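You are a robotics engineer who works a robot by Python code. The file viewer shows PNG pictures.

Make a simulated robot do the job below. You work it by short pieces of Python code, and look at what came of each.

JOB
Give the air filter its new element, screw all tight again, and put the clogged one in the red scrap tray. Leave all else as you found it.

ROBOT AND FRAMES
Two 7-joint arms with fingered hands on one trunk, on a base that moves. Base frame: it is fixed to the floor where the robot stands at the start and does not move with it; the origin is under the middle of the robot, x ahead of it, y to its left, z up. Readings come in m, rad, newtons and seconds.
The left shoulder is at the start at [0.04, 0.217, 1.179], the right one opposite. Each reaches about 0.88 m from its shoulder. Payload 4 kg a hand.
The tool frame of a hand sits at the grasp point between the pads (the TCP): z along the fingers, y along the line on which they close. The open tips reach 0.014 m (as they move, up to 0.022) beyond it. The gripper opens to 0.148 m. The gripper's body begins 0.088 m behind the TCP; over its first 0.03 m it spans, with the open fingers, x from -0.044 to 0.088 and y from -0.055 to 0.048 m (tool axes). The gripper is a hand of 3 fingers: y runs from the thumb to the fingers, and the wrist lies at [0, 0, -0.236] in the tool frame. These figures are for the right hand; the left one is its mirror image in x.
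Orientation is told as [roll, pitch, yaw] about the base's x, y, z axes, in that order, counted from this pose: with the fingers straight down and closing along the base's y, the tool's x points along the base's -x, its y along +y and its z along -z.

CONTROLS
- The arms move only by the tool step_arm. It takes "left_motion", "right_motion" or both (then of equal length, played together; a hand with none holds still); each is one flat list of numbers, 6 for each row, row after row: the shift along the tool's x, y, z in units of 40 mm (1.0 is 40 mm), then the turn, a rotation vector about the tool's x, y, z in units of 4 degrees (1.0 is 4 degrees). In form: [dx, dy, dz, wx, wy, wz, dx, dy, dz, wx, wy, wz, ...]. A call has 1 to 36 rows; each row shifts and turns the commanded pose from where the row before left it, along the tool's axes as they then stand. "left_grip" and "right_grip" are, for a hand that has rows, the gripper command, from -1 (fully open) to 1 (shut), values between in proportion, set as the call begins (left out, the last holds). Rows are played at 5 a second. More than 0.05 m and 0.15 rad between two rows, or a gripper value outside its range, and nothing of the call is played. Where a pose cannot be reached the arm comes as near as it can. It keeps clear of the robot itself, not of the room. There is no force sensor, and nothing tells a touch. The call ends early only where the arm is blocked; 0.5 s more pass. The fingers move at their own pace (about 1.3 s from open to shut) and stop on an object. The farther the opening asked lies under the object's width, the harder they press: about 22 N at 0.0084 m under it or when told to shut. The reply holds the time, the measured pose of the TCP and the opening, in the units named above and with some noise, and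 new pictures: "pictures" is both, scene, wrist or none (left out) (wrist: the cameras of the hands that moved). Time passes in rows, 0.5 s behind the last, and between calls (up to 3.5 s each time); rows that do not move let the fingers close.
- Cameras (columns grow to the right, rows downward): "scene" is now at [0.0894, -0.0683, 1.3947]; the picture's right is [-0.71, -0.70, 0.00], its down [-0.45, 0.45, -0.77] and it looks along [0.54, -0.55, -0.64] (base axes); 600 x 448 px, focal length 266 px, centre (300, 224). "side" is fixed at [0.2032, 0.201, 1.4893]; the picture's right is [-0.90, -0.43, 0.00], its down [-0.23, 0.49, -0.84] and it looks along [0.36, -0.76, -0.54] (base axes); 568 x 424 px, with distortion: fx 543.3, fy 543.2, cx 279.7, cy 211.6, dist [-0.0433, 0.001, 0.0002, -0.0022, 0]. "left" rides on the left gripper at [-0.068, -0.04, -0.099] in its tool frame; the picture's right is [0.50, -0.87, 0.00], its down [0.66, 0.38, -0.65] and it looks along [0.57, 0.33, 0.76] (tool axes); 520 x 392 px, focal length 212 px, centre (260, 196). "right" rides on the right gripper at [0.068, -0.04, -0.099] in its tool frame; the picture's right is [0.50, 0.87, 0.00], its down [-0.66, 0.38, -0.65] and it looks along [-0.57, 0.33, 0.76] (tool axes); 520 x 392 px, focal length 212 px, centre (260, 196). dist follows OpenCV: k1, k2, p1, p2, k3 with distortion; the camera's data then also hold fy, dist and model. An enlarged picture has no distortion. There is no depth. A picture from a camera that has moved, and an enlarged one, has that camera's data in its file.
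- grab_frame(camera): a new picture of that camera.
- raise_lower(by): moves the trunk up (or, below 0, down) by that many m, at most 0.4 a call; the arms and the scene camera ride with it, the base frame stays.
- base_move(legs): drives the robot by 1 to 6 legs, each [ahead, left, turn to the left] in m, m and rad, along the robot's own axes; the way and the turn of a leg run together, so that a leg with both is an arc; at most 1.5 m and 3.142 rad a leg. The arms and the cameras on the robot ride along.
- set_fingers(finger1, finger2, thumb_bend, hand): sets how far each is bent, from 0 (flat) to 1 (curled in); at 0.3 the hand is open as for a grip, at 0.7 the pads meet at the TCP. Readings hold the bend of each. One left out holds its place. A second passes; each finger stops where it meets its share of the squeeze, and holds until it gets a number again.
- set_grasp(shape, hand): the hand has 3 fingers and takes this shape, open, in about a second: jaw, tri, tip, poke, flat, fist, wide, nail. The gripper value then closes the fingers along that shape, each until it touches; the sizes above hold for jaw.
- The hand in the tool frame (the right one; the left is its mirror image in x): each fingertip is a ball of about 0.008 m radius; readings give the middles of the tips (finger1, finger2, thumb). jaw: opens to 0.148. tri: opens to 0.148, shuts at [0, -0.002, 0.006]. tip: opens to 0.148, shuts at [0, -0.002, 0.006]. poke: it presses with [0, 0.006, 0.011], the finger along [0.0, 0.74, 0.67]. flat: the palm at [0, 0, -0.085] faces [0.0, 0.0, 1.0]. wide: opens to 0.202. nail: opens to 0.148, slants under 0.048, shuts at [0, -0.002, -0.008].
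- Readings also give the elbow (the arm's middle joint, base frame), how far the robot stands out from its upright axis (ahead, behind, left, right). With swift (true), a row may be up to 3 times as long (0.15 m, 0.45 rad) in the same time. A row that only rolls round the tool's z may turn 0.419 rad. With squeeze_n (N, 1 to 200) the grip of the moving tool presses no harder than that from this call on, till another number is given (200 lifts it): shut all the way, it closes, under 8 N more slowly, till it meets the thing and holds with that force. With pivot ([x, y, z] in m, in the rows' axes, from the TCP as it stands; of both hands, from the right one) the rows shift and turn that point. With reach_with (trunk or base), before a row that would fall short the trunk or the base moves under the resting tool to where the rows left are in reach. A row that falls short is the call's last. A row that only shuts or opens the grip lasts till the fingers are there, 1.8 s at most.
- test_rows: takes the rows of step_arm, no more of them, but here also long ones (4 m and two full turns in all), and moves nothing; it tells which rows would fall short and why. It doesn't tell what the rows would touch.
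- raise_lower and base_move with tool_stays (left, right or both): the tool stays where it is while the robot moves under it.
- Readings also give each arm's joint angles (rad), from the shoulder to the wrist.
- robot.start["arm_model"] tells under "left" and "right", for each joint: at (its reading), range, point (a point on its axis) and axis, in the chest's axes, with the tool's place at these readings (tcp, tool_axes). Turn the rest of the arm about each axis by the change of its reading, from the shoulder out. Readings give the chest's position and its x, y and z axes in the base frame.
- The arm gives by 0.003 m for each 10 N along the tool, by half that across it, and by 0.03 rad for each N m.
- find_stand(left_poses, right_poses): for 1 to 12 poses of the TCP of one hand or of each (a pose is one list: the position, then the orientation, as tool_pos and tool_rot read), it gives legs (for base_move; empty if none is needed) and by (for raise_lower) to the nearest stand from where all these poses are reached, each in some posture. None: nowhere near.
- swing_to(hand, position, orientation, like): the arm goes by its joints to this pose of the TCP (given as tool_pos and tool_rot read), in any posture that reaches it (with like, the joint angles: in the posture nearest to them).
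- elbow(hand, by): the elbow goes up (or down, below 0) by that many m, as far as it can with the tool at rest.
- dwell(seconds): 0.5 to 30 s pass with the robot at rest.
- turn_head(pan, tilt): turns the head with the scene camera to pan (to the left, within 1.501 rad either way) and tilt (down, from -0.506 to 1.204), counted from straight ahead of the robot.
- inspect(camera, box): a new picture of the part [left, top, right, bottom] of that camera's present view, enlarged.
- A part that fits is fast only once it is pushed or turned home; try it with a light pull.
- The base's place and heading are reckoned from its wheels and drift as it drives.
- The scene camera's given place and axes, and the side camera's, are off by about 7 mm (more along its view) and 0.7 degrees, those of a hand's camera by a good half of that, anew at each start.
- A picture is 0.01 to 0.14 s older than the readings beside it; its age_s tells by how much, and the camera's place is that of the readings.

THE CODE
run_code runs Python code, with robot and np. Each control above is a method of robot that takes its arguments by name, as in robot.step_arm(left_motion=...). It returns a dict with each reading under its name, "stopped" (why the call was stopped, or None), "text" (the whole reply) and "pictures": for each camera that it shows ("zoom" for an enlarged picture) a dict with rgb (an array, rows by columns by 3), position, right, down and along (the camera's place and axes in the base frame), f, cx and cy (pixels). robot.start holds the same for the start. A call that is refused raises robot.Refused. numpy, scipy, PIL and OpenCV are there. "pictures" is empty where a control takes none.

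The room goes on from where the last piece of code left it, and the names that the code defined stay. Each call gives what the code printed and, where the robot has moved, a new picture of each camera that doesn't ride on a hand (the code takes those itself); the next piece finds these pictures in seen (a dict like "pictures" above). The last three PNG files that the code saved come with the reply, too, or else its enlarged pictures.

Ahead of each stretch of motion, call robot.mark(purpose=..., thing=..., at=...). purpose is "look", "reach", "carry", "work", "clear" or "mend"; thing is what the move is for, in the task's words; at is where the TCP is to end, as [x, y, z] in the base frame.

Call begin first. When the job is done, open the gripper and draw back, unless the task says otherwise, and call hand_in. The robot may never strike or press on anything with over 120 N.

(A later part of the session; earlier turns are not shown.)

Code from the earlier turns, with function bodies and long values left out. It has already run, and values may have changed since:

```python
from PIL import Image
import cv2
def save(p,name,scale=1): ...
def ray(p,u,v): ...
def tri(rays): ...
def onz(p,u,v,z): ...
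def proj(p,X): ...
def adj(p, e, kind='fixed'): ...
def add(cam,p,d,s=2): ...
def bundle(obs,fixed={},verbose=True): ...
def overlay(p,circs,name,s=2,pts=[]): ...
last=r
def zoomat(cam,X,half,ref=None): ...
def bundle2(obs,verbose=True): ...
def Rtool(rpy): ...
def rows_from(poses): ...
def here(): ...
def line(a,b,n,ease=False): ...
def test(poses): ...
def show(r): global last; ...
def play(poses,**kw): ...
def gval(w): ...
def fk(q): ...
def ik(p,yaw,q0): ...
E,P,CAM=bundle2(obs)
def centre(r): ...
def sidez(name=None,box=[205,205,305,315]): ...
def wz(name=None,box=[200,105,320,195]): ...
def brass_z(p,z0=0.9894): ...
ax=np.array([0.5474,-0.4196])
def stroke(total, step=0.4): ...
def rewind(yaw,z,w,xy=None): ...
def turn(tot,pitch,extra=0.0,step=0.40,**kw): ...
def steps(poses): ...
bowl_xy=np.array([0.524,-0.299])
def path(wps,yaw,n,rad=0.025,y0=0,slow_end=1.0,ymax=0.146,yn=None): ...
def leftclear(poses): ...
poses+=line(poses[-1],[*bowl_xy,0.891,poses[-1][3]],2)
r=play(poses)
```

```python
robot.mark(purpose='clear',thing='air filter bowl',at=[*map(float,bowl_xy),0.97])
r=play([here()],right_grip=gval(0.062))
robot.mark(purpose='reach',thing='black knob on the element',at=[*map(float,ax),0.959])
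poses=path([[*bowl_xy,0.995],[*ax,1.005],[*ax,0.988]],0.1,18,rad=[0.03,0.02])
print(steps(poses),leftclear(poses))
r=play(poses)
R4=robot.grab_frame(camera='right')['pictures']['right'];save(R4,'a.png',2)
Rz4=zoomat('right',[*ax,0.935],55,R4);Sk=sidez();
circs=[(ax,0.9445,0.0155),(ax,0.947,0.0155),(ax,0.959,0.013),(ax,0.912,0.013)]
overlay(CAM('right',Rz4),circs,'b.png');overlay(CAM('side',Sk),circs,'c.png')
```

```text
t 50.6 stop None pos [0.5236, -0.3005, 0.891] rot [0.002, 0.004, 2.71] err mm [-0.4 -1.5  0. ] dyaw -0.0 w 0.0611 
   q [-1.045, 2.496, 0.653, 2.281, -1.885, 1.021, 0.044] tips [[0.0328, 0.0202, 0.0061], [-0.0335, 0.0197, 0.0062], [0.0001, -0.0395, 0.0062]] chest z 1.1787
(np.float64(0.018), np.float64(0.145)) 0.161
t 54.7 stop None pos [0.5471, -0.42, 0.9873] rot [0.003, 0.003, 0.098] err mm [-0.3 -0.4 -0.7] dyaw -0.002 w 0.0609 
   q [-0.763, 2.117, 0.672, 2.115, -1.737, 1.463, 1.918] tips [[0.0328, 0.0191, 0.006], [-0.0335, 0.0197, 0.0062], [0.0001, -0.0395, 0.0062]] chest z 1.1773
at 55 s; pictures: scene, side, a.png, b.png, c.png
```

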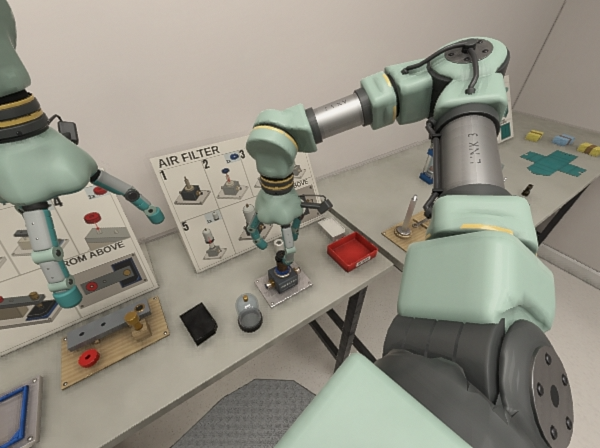

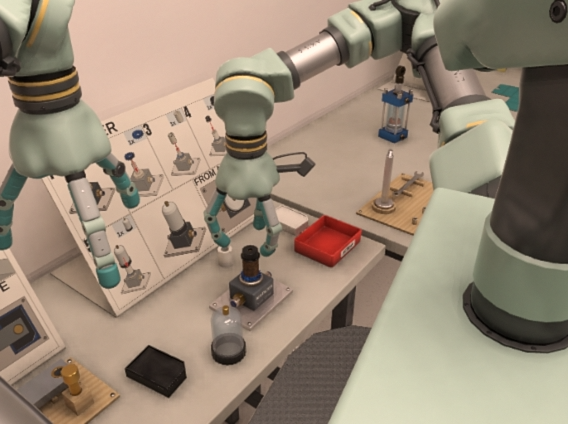

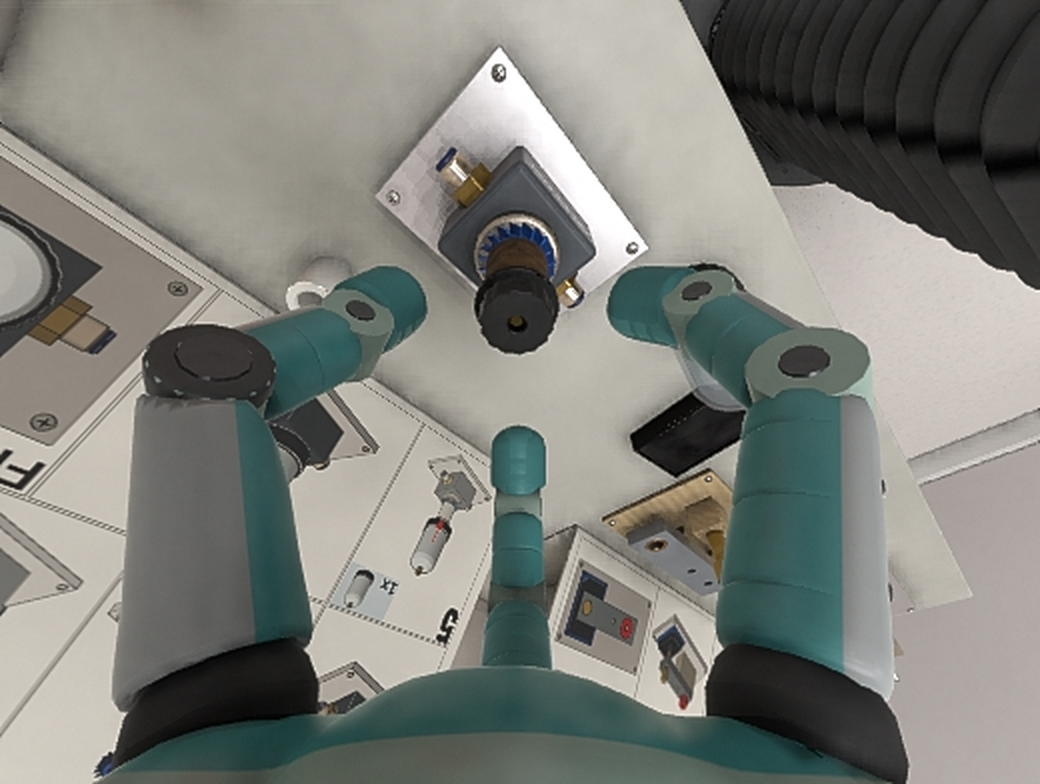

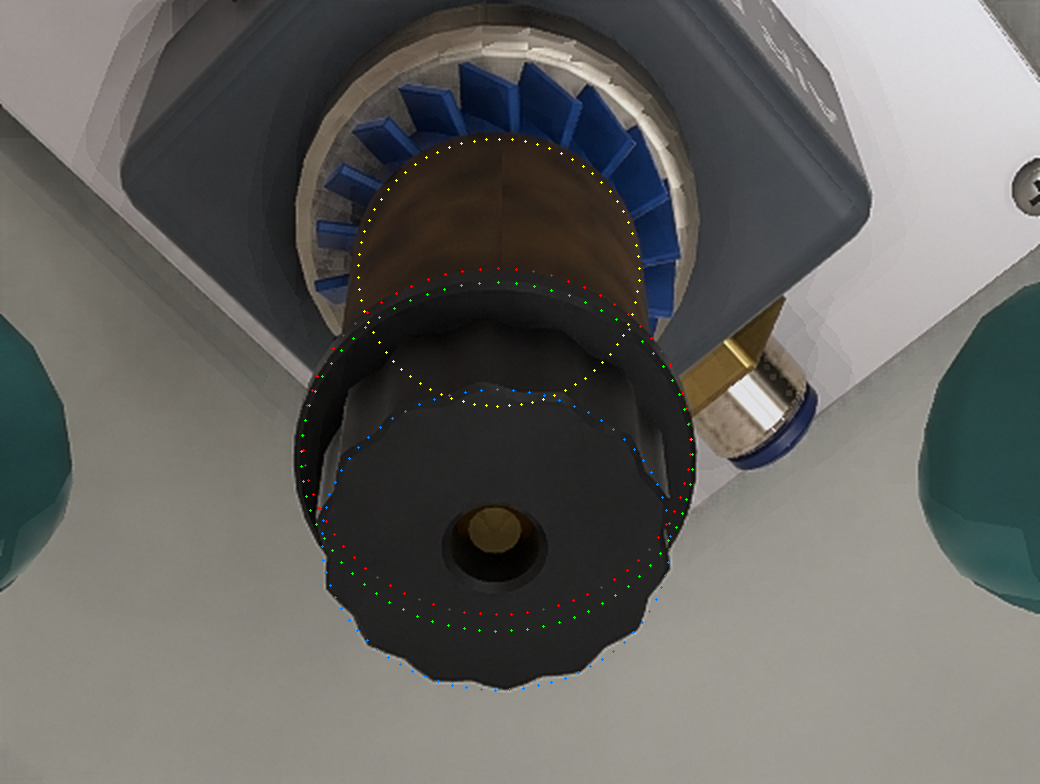

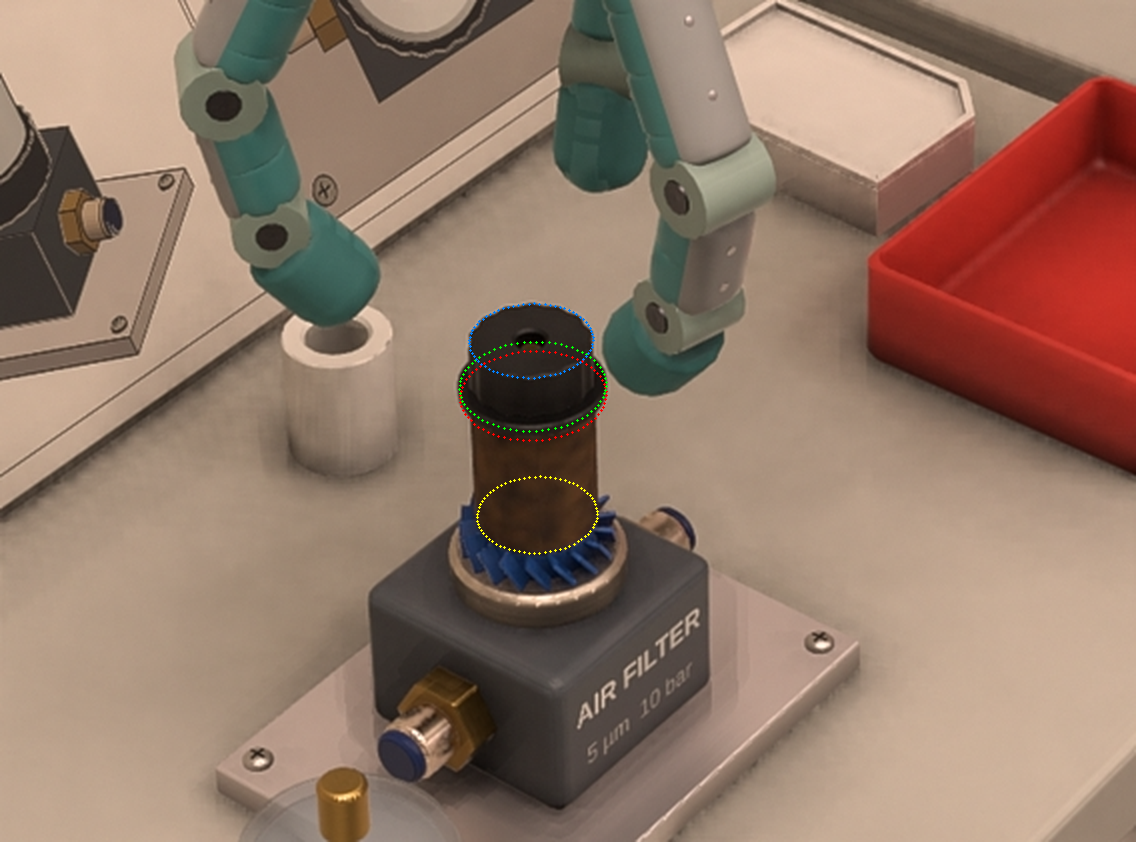

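```python
Rz5=robot.inspect(camera='right',box=[140,15,360,181])['pictures']['zoom']
overlay(CAM('right',Rz5),[],'a.png',2,[P[k] for k in ('sF','sR','sB')])
T=np.array(last['right_tool_pos'])+np.array(last['right_fingertips'])@Rtool(last['right_tool_rot']).T
Ck=zoomat('scene',[*ax,0.945],42)
for p,c,n in((Sk,'side','b.png'),(Ck,'scene','c.png')):
    q=CAM(c,p);im=np.array(Image.fromarray(p['rgb']).resize((p['rgb'].shape[1]*2,p['rgb'].shape[0]*2),Image.LANCZOS))
    for X in T:
        uv=proj(q,X)*2;d=(X-q['position'])@q['along'];cv2.circle(im,(int(uv[0]),int(uv[1])),int(0.008/d*q['f']*2),(255,0,0),1)
    Image.fromarray(im).save(n)
```

```text
at 55 s; pictures: a.png, b.png, c.png
```

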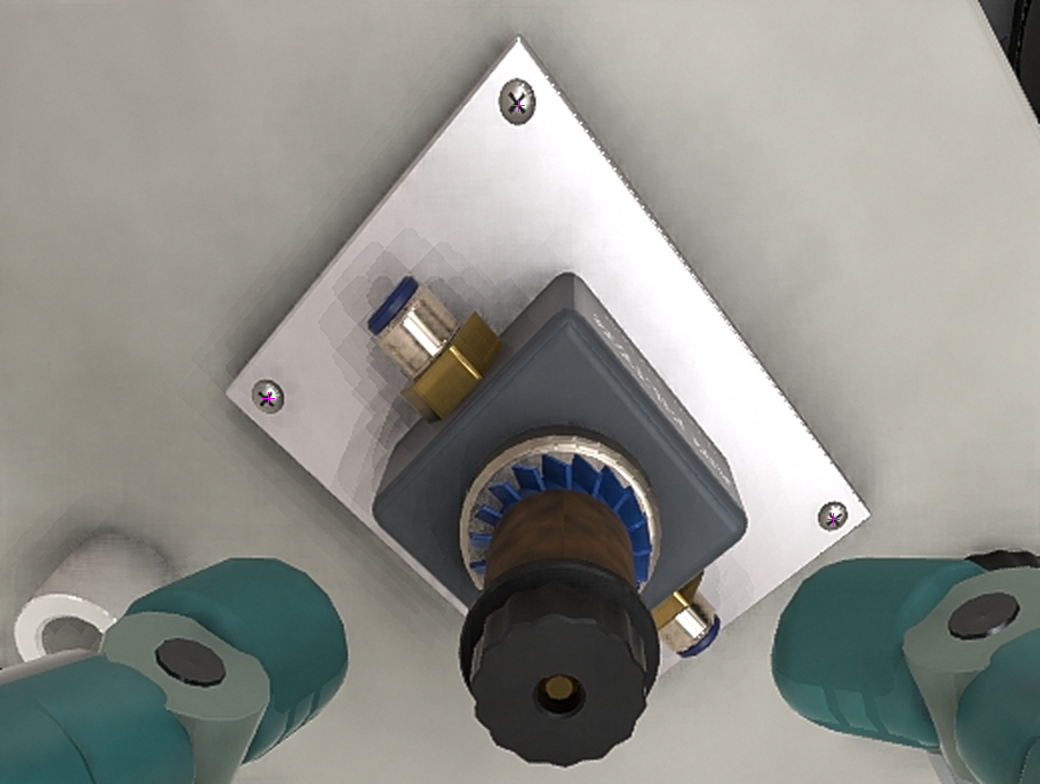

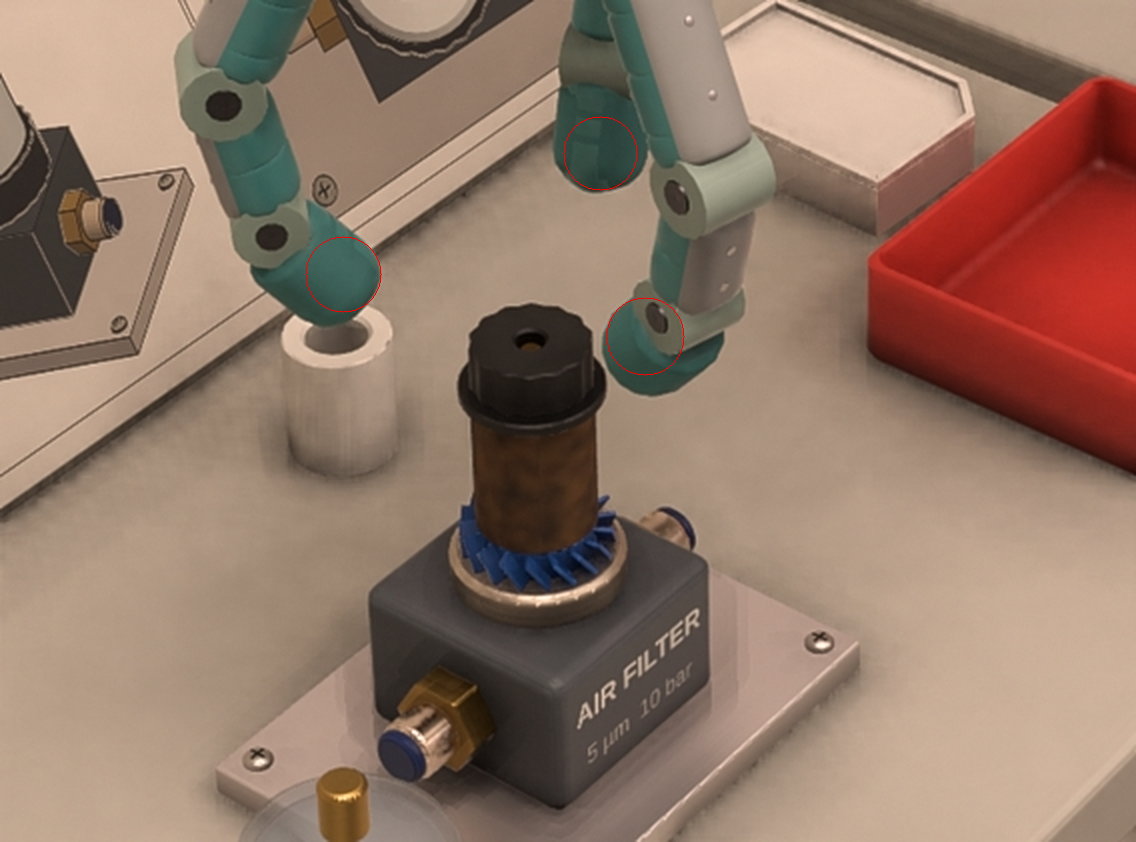

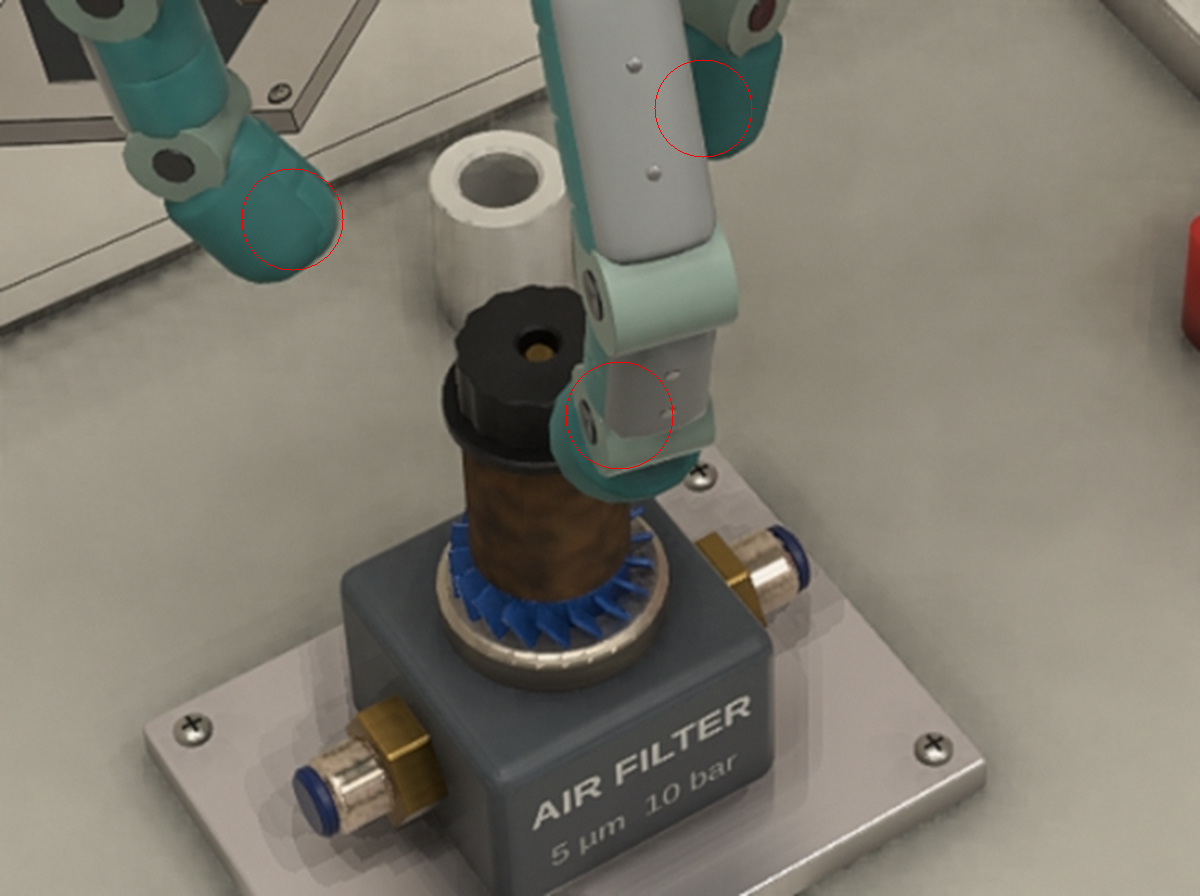

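```python
robot.mark(purpose='reach',thing='black knob on the element',at=[*map(float,ax),0.960])
r=play(path([[*ax,0.960]],-0.62,5),right_grip=gval(0.044))
r=play([here()],right_grip=1.0);print(centre(r))
KB=[215,150,305,218]
W0=wz('a.png',KB);Sa=sidez('b.png');save(zoomat('scene',[*ax,0.945],42),'c.png',2)
```

```text
t 56.2 stop None pos [0.5468, -0.4193, 0.9613] rot [-0.002, 0.004, -0.621] err mm [-0.6  0.3  1.3] dyaw -0.001 w 0.0428 
   q [-0.855, 2.103, 0.702, 2.124, -1.796, 1.429, 2.681] tips [[0.0266, 0.0148, 0.0062], [-0.0259, 0.0154, 0.0062], [-0.0003, -0.0307, 0.006]] chest z 1.1771
t 57.6 stop None pos [0.5469, -0.4197, 0.9613] rot [0.003, 0.003, -0.622] err mm [-0.5 -0.1  1.3] dyaw -0.002 w 0.0218 
   q [-0.855, 2.101, 0.702, 2.124, -1.798, 1.429, 2.686] tips [[0.0163, 0.0099, 0.0053], [-0.0145, 0.0095, 0.0048], [-0.0006, -0.0188, 0.0065]] chest z 1.1772
(array([ 0.5458, -0.4194,  0.9558]), array([ 0.001 , -0.0004,  0.0055]), np.float64(0.010437339924464533))
at 58 s; pictures: scene, side, a.png, b.png, c.png
```

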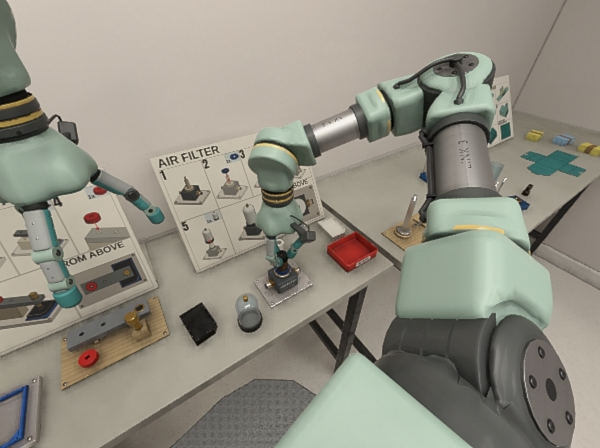

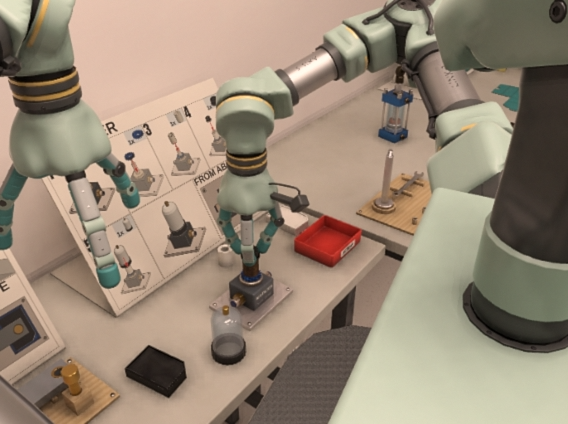

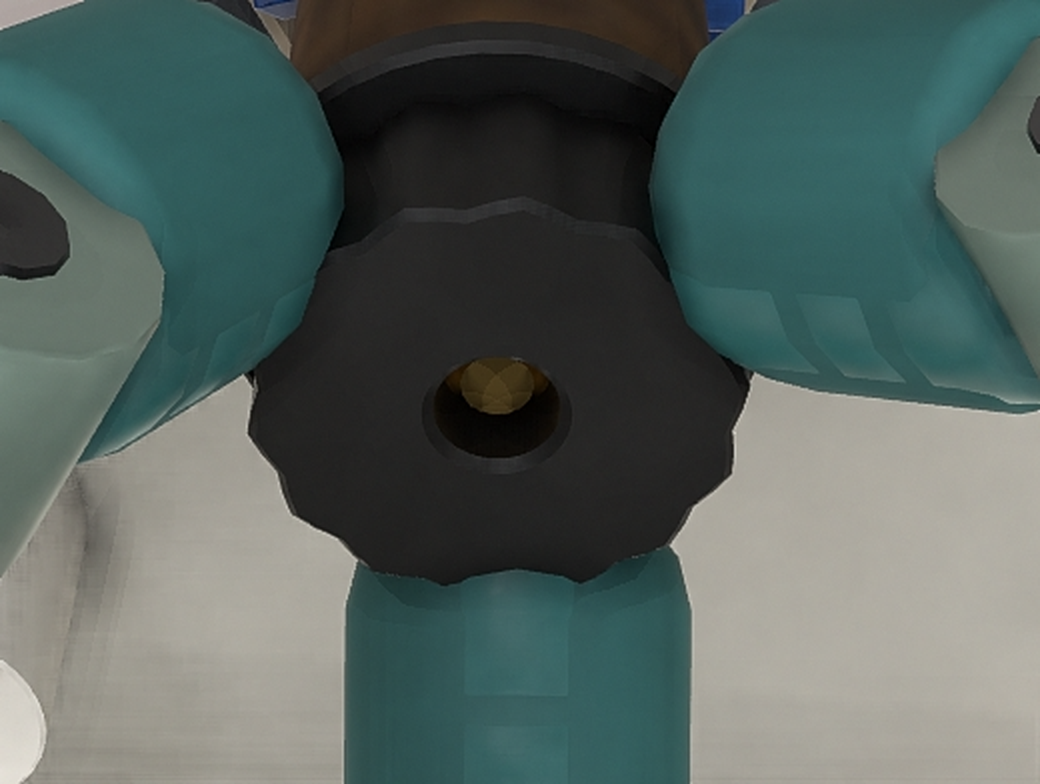

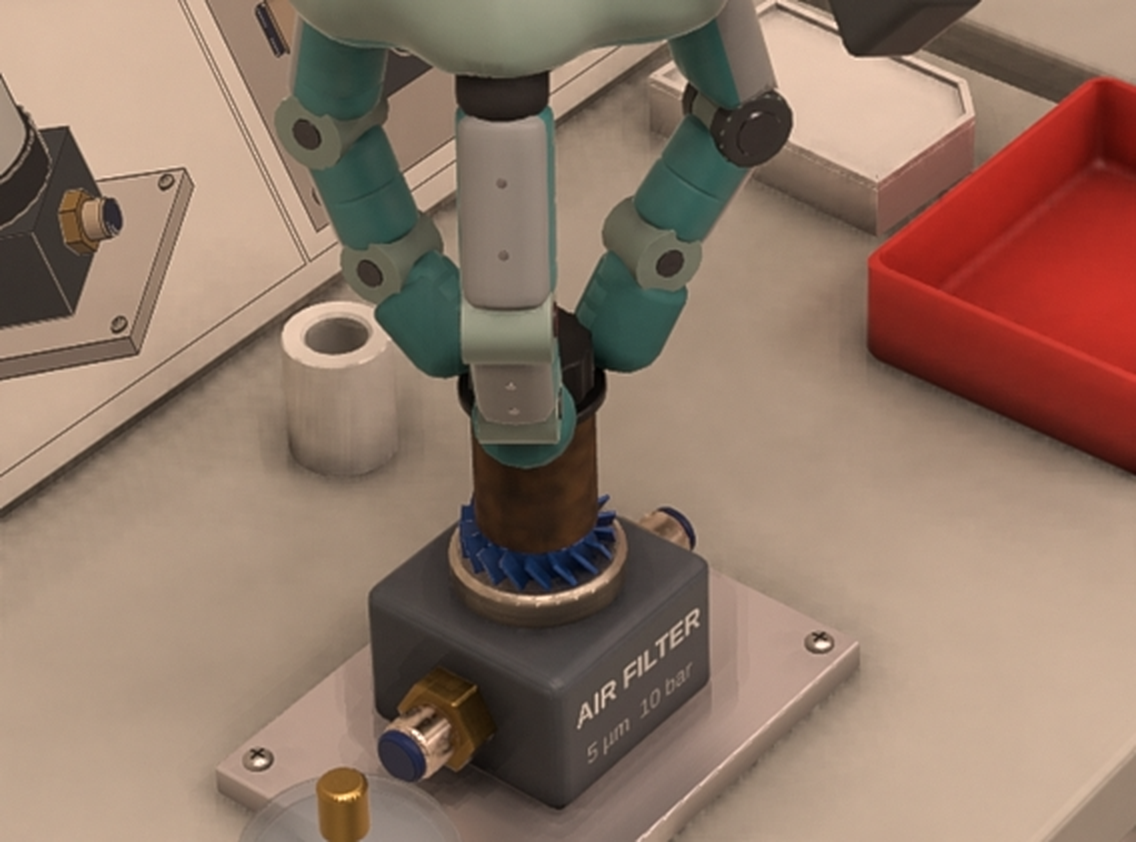

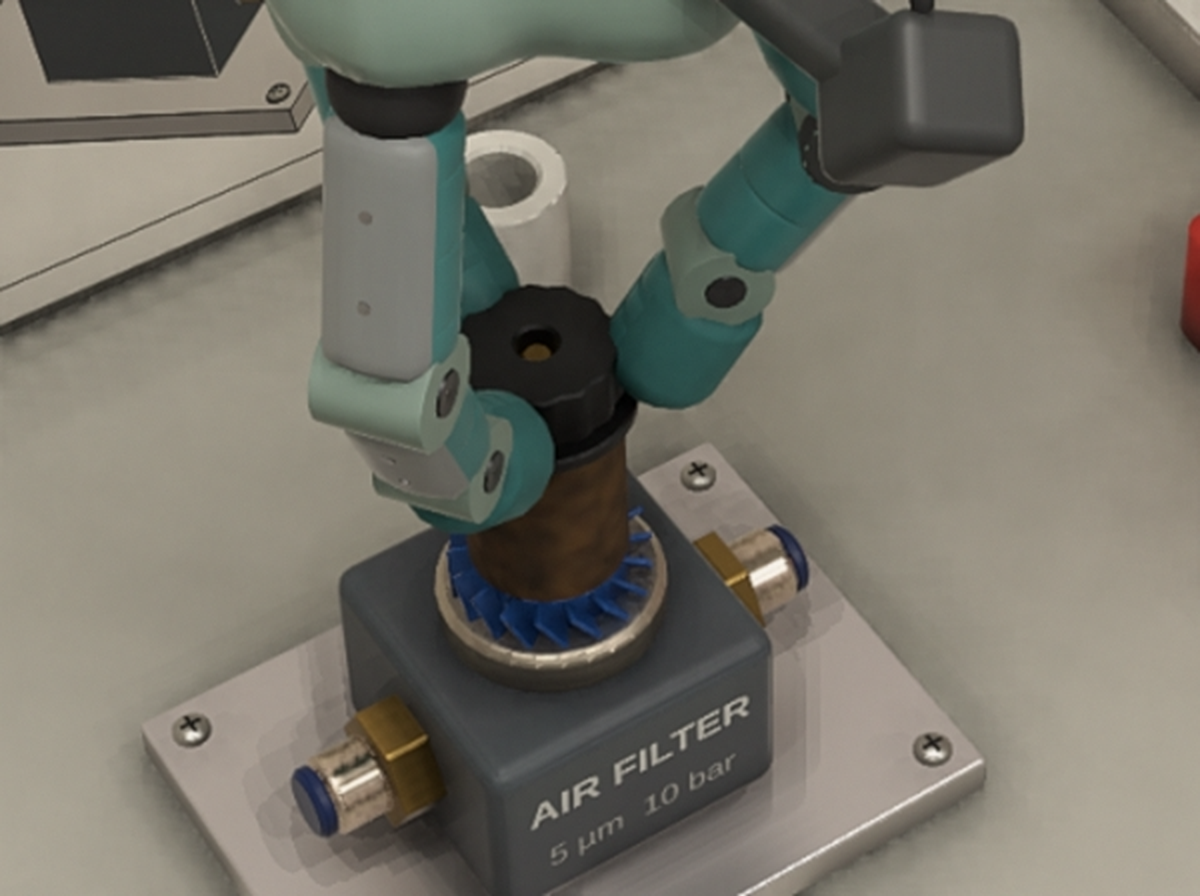

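```python
robot.mark(purpose='work',thing='black knob on the element',at=[*map(float,ax),0.9615])
h=here()
r=play([h+[0,0,0.001*a/6.283+0.0005*min(a,1),a] for a in [0.1,0.3]+[0.3+x for x in stroke(5.15)]]);print(centre(r))
KS=[222,232,282,277]
W1=wz('a.png',KB);Sb=sidez('b.png');Cb=zoomat('scene',[*ax,0.945],42);save(Cb,'c.png',2)
```

```text
t 61.4 stop None pos [0.5405, -0.415, 0.9694] rot [-0.01, 0.011, -1.455] err mm [-6.9  4.6  8. ] dyaw -0.002 w 0.0075 
   q [-0.702, 2.227, 0.457, 2.121, -1.614, 1.218, -2.756] tips [[-0.0056, 0.0041, -0.0029], [-0.0074, -0.0083, 0.0014], [-0.0002, -0.007, 0.0036]] chest z 1.1798
(array([ 0.5387, -0.42  ,  0.9687]), array([-0.0048, -0.0024,  0.0007]), np.float64(-0.0014919849265431122))
at 65 s; pictures: scene, side, a.png, b.png, c.png
```

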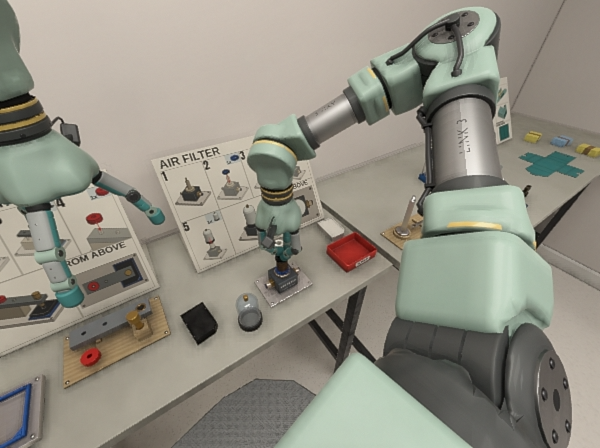

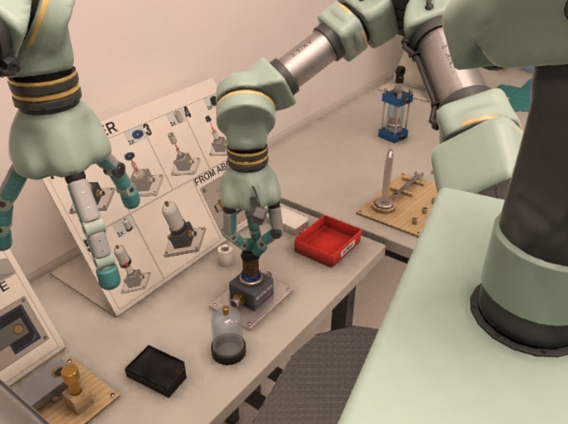

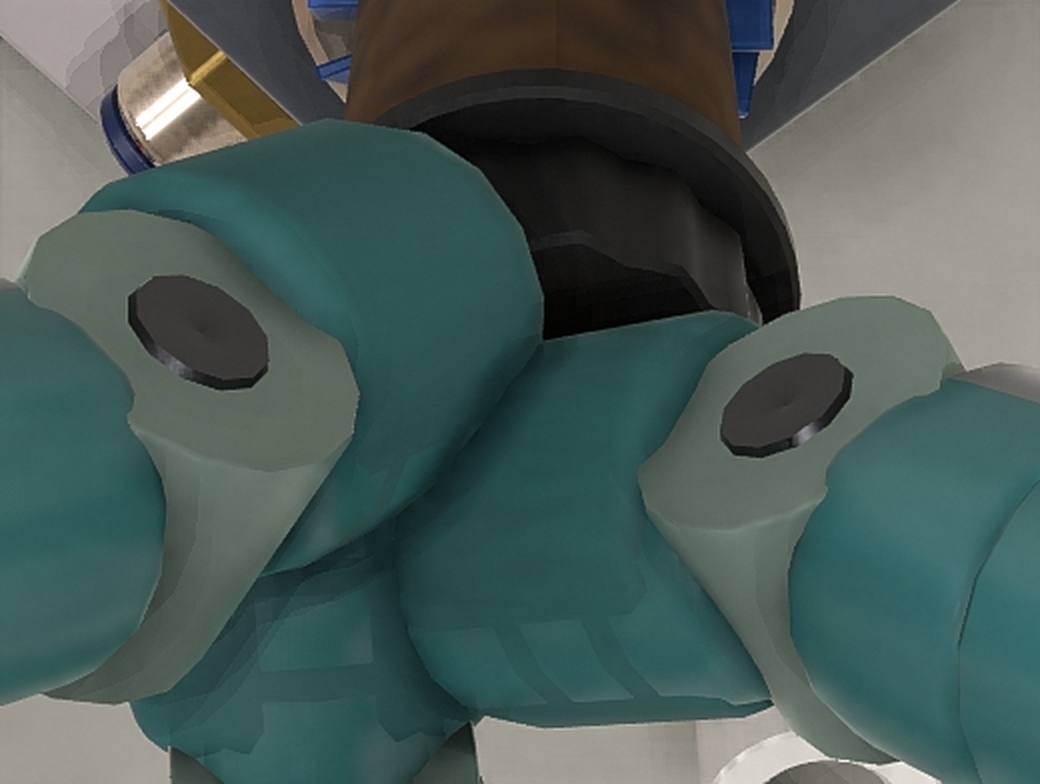

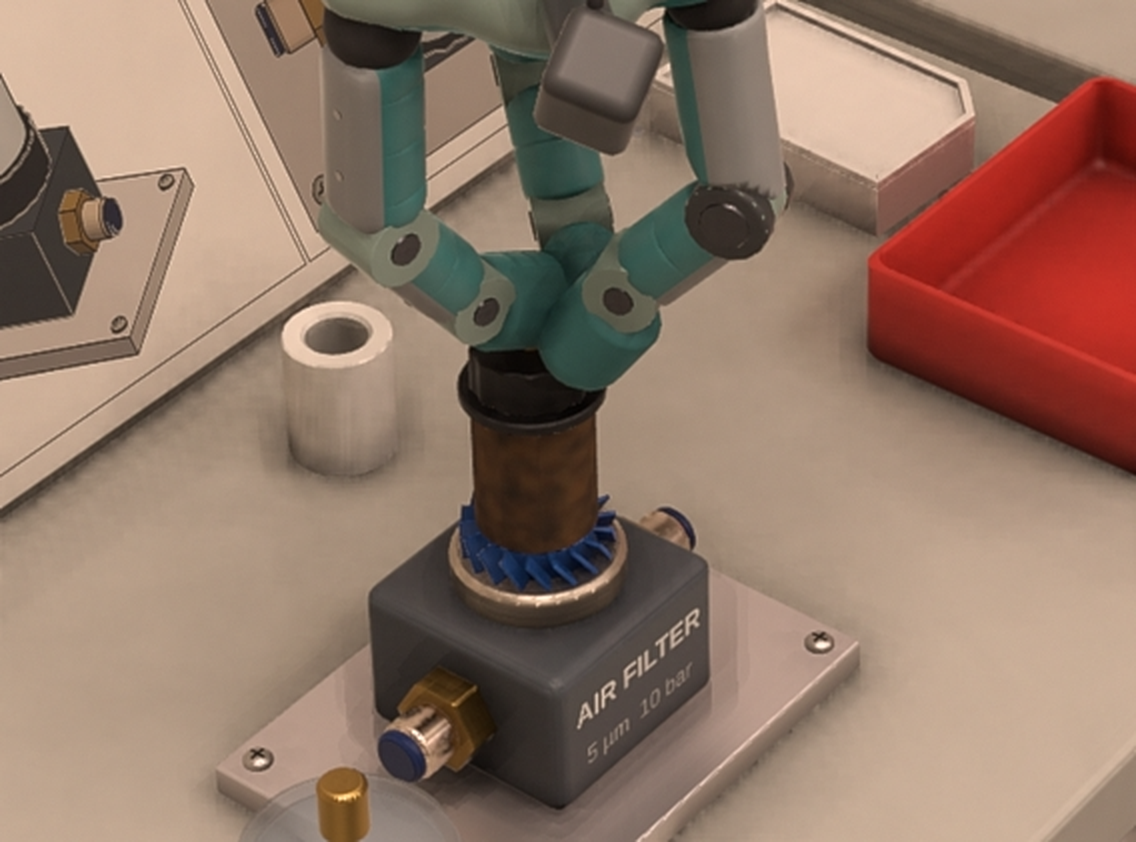

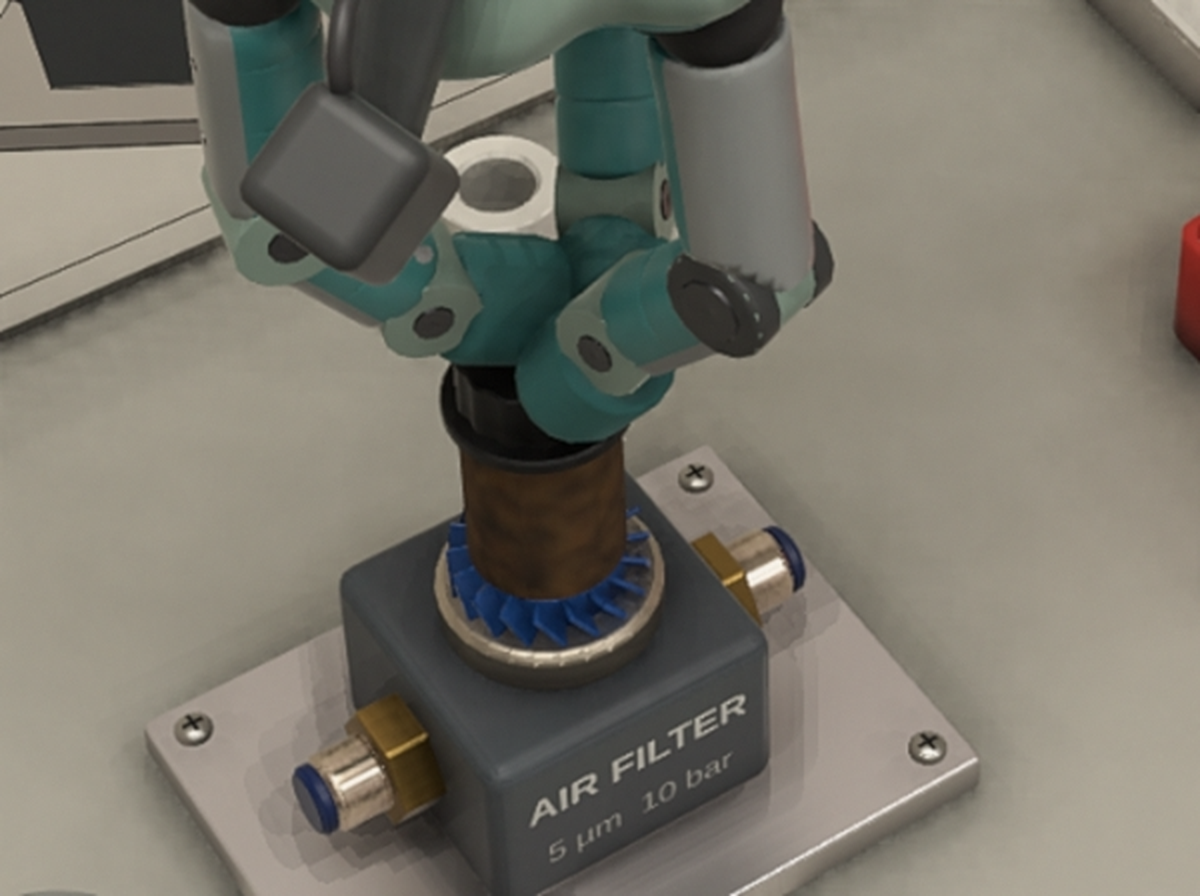

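```python
def crop(p,box,s=6,g=0.5):
    a=(255*(p['rgb']/255.)**g).astype(np.uint8)
    im=Image.fromarray(a).crop(box);return np.array(im.resize((im.width*s,im.height*s),Image.LANCZOS))
save(np.hstack([crop(Sk,(215,140,315,240)),crop(Sb,(215,140,315,240))]),'a.png')
print(last['text'])
```

```text
t: 61.4
left_tool_pos: [0.5948, -0.1388, 1.1542]
left_tool_rot: [0.0, 0.0, -0.001]
left_grip_width: 0.1479
left_shape: jaw
left_bend: [0.3, 0.3, 0.3]
left_fingertips: [[-0.0705, 0.0413, 0.0056], [0.0708, 0.0411, 0.0057], [0.0005, -0.0815, 0.0054]]
left_joint angles: [2.025, 0.058, -1.534, 1.405, -1.85, 2.101, -0.906]
left_elbow: [0.514, 0.1244, 1.3433]
right_tool_pos: [0.5405, -0.415, 0.9694]
right_tool_rot: [-0.01, 0.011, -1.455]
right_grip_width: 0.0075
right_shape: jaw
right_bend: [0.77, 0.73, 0.68]
right_fingertips: [[-0.0056, 0.0041, -0.0029], [-0.0074, -0.0083, 0.0014], [-0.0002, -0.007, 0.0036]]
right_joint angles: [-0.702, 2.227, 0.457, 2.121, -1.614, 1.218, -2.756]
right_elbow: [0.3596, -0.5844, 1.3409]
right joints allow a turn about the tool's z of: [5.76, -0.175]
trunk travel left (down, up): [-0.35, 0.156]
robot x, y, heading: [0.1498, -0.0823, -0.002]
stands out: [0.542, 0.276, 0.281, 0.578]
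chest position: [0.1484, -0.0818, 1.1798]
chest axes: [[1.0, 0.0001, -0.0005], [-0.0001, 1.0, -0.0006], [0.0005, 0.0006, 1.0]]
head pan, tilt: [-0.791, 0.688]
at 65 s; pictures: a.png
```

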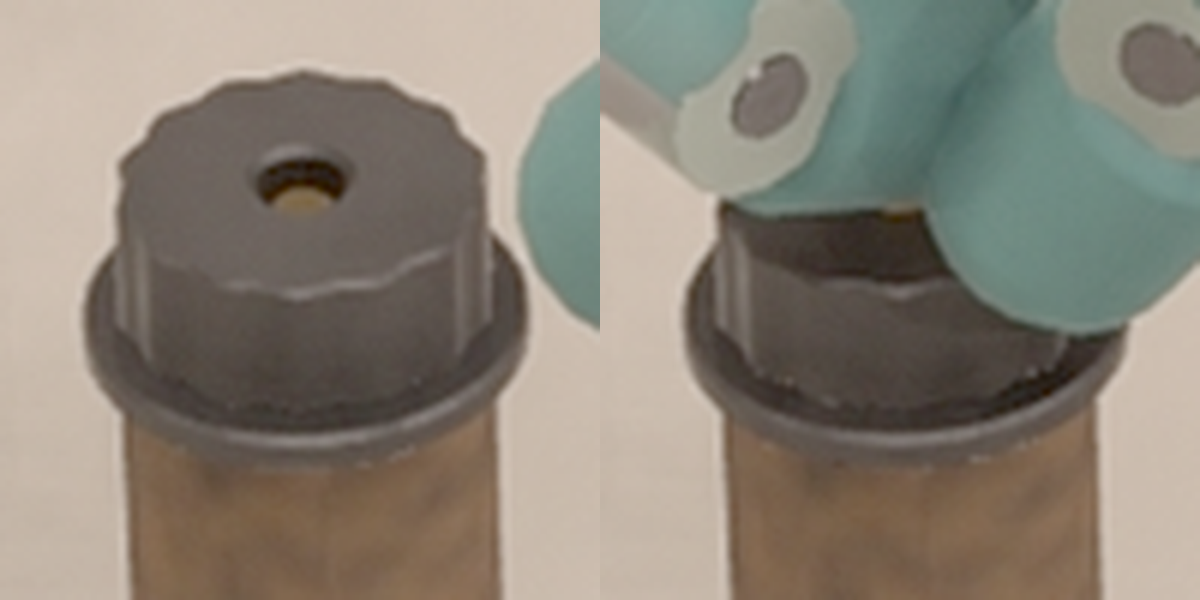

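```python
robot.mark(purpose='mend',thing='black knob on the element',at=[*map(float,ax),0.956])
h=here()
r=play([h+[0,0,0.008,0]]+[h+[0,0,0.008,0]],right_grip=gval(0.046))
h=here();A=stroke(-0.62-h[3])
poses=[np.array([*ax,h[2]+(0.956-h[2])*(i+1)/len(A),h[3]+a]) for i,a in enumerate(A)]
try: r=play(poses)
except robot.Refused as e: print(e)
W0=wz('a.png',KB);Sa=sidez('b.png');save(zoomat('scene',[*ax,0.945],42),'c.png',2)
```

```text
t 67.2 stop None pos [0.5491, -0.4201, 0.9711] rot [-0.001, 0.002, -1.451] err mm [ 1.7 -0.5  1.7] dyaw 0.002 w 0.0455 
   q [-0.688, 2.227, 0.454, 2.119, -1.621, 1.223, -2.761] tips [[0.0261, 0.0146, 0.0052], [-0.026, 0.0139, 0.006], [0.0006, -0.0295, 0.0058]] chest z 1.1785
t 70.7 stop None pos [0.5472, -0.421, 0.9575] rot [0.002, 0.0, -0.619] err mm [-0.2 -1.4  1.5] dyaw 0.001 w 0.0464 
   q [-0.857, 2.107, 0.681, 2.124, -1.798, 1.401, 2.691] tips [[0.0266, 0.0162, 0.0068], [-0.0273, 0.0159, 0.006], [0.0008, -0.032, 0.0066]] chest z 1.1789
at 71 s; pictures: scene, side, a.png, b.png, c.png
```

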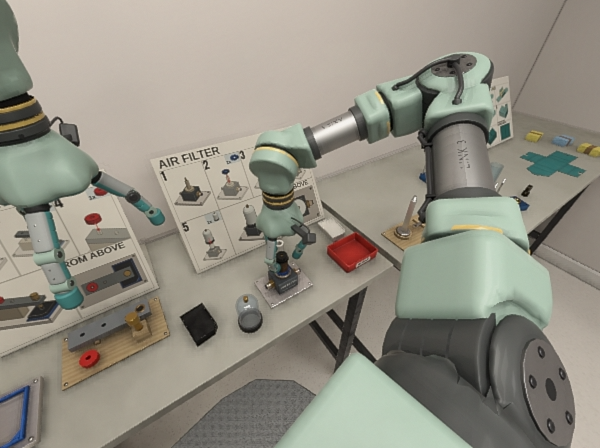

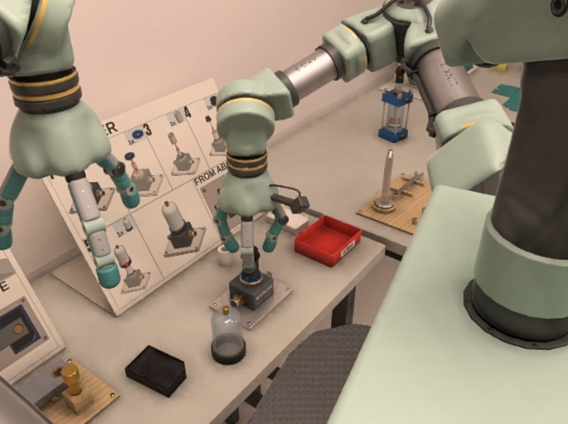

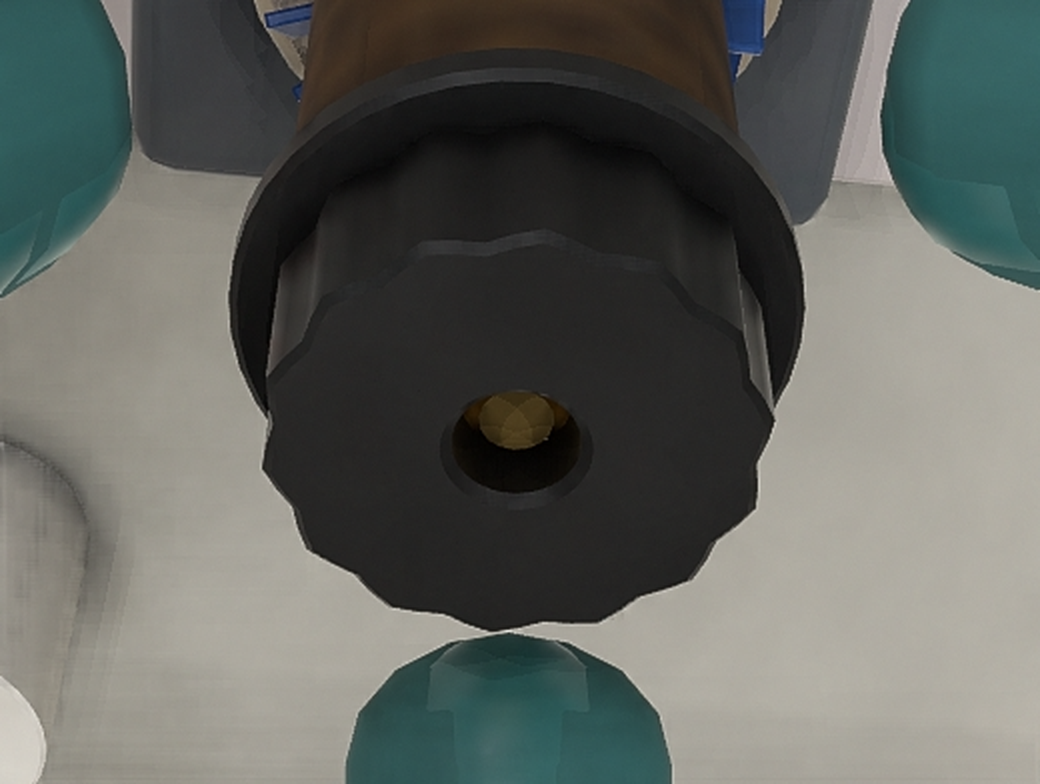

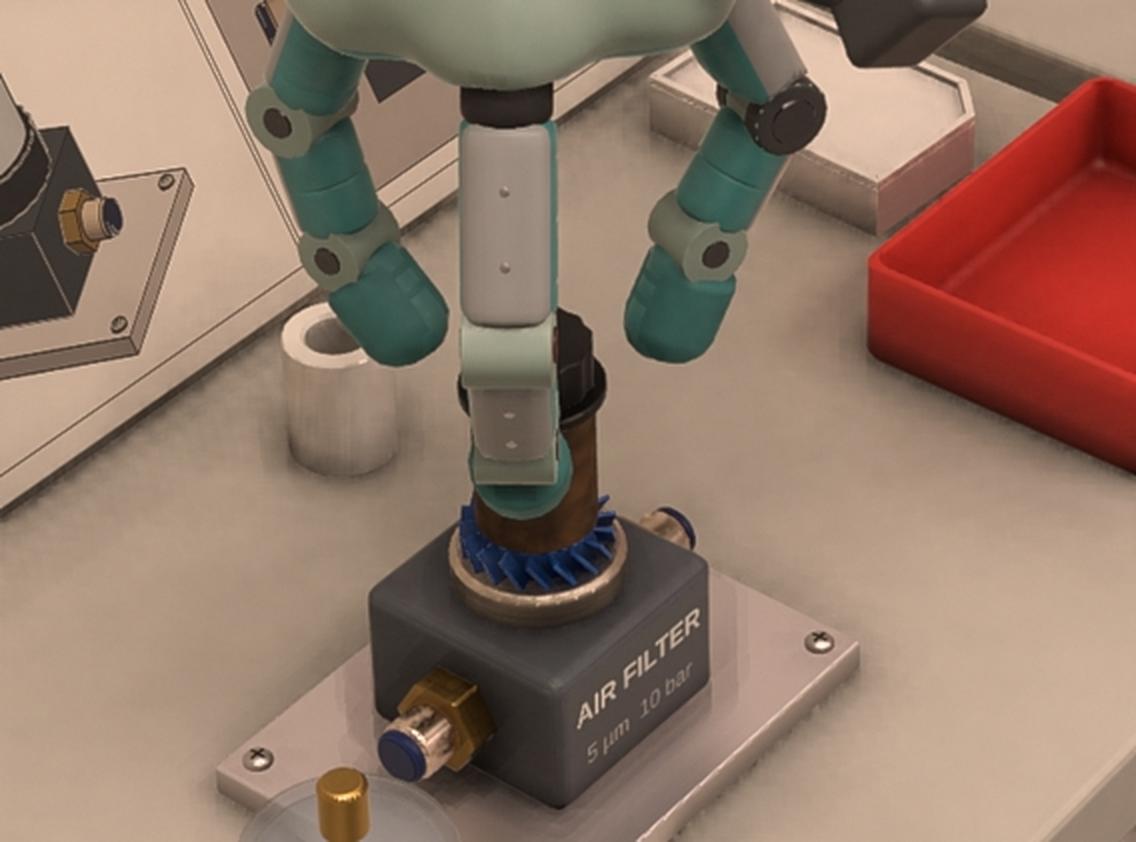

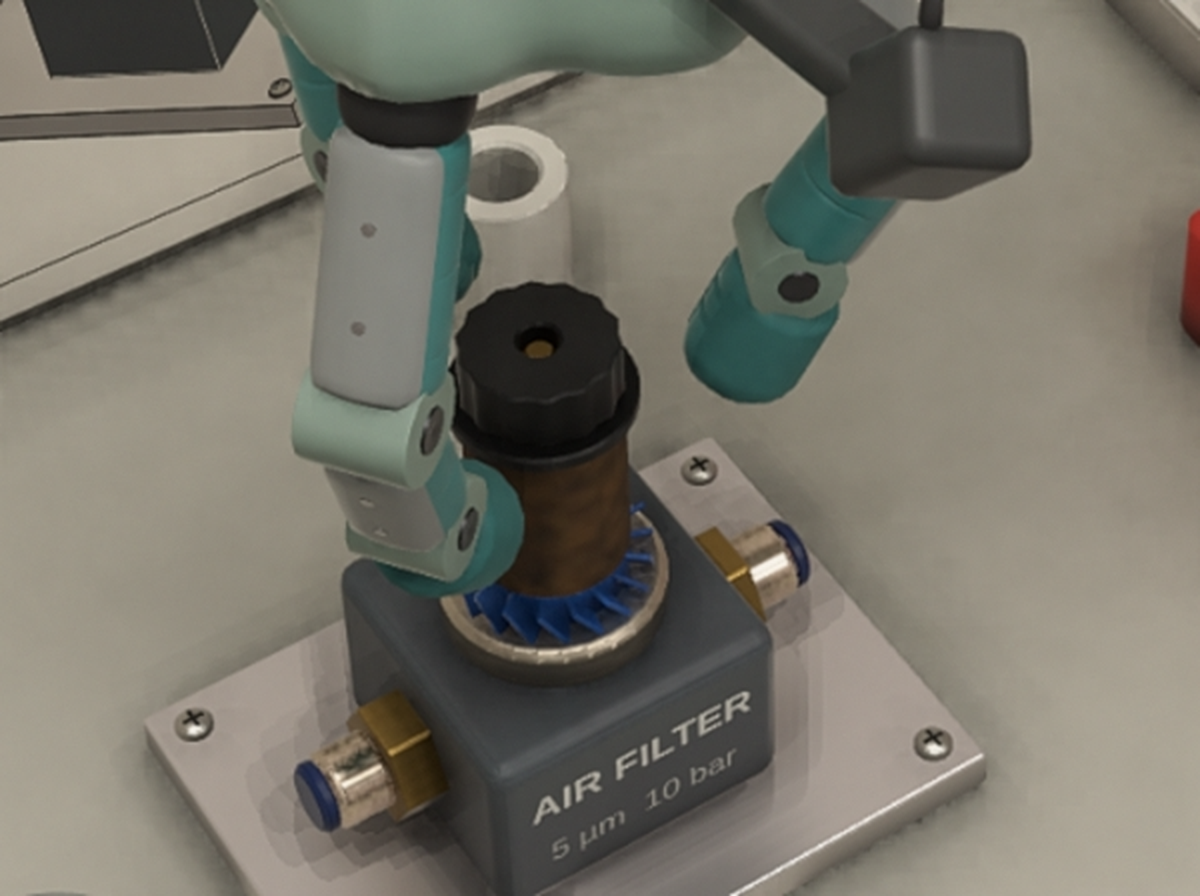

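```python
robot.mark(purpose='work',thing='black knob on the element',at=[*map(float,ax),0.956])
r=play([here()],right_grip=1.0,squeeze_n=200);print(centre(r),r['right_bend'])
W0=wz('a.png',KB)
h=here()
r=play([h+[0,0,0,a] for a in (0.06,0.14,0.22)]);print(centre(r),r['right_bend'])
W1=wz('b.png',KB);save(zoomat('scene',[*ax,0.945],42),'c.png',2)
```

```text
t 72.5 stop None pos [0.5477, -0.4199, 0.9585] rot [0.008, 0.003, -0.614] err mm [ 0.3 -0.3  2.5] dyaw 0.006 w 0.0266 
   q [-0.853, 2.103, 0.682, 2.122, -1.794, 1.401, 2.681] tips [[0.0156, 0.0089, 0.0042], [-0.0154, 0.009, 0.0039], [0.0004, -0.0197, 0.0053]] chest z 1.1796
(array([ 0.547 , -0.4208,  0.954 ]), array([ 0.0001, -0.0012,  0.0045]), np.float64(0.010518963926326817)) [0.65, 0.66, 0.63]
t 73.6 stop None pos [0.5464, -0.4195, 0.9597] rot [0.008, -0.004, -0.406] err mm [-1.   0.1  3.7] dyaw -0.006 w 0.0261 
   q [-0.84, 2.11, 0.66, 2.128, -1.787, 1.382, 2.482] tips [[0.0126, 0.0097, 0.0042], [-0.0175, 0.006, 0.0038], [0.0001, -0.0177, 0.0046]] chest z 1.1795
(array([ 0.5476, -0.4205,  0.9555]), array([-0.0014, -0.0005,  0.0042]), np.float64(0.009316787757882642)) [0.66, 0.66, 0.63]
at 74 s; pictures: scene, side, a.png, b.png, c.png
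```

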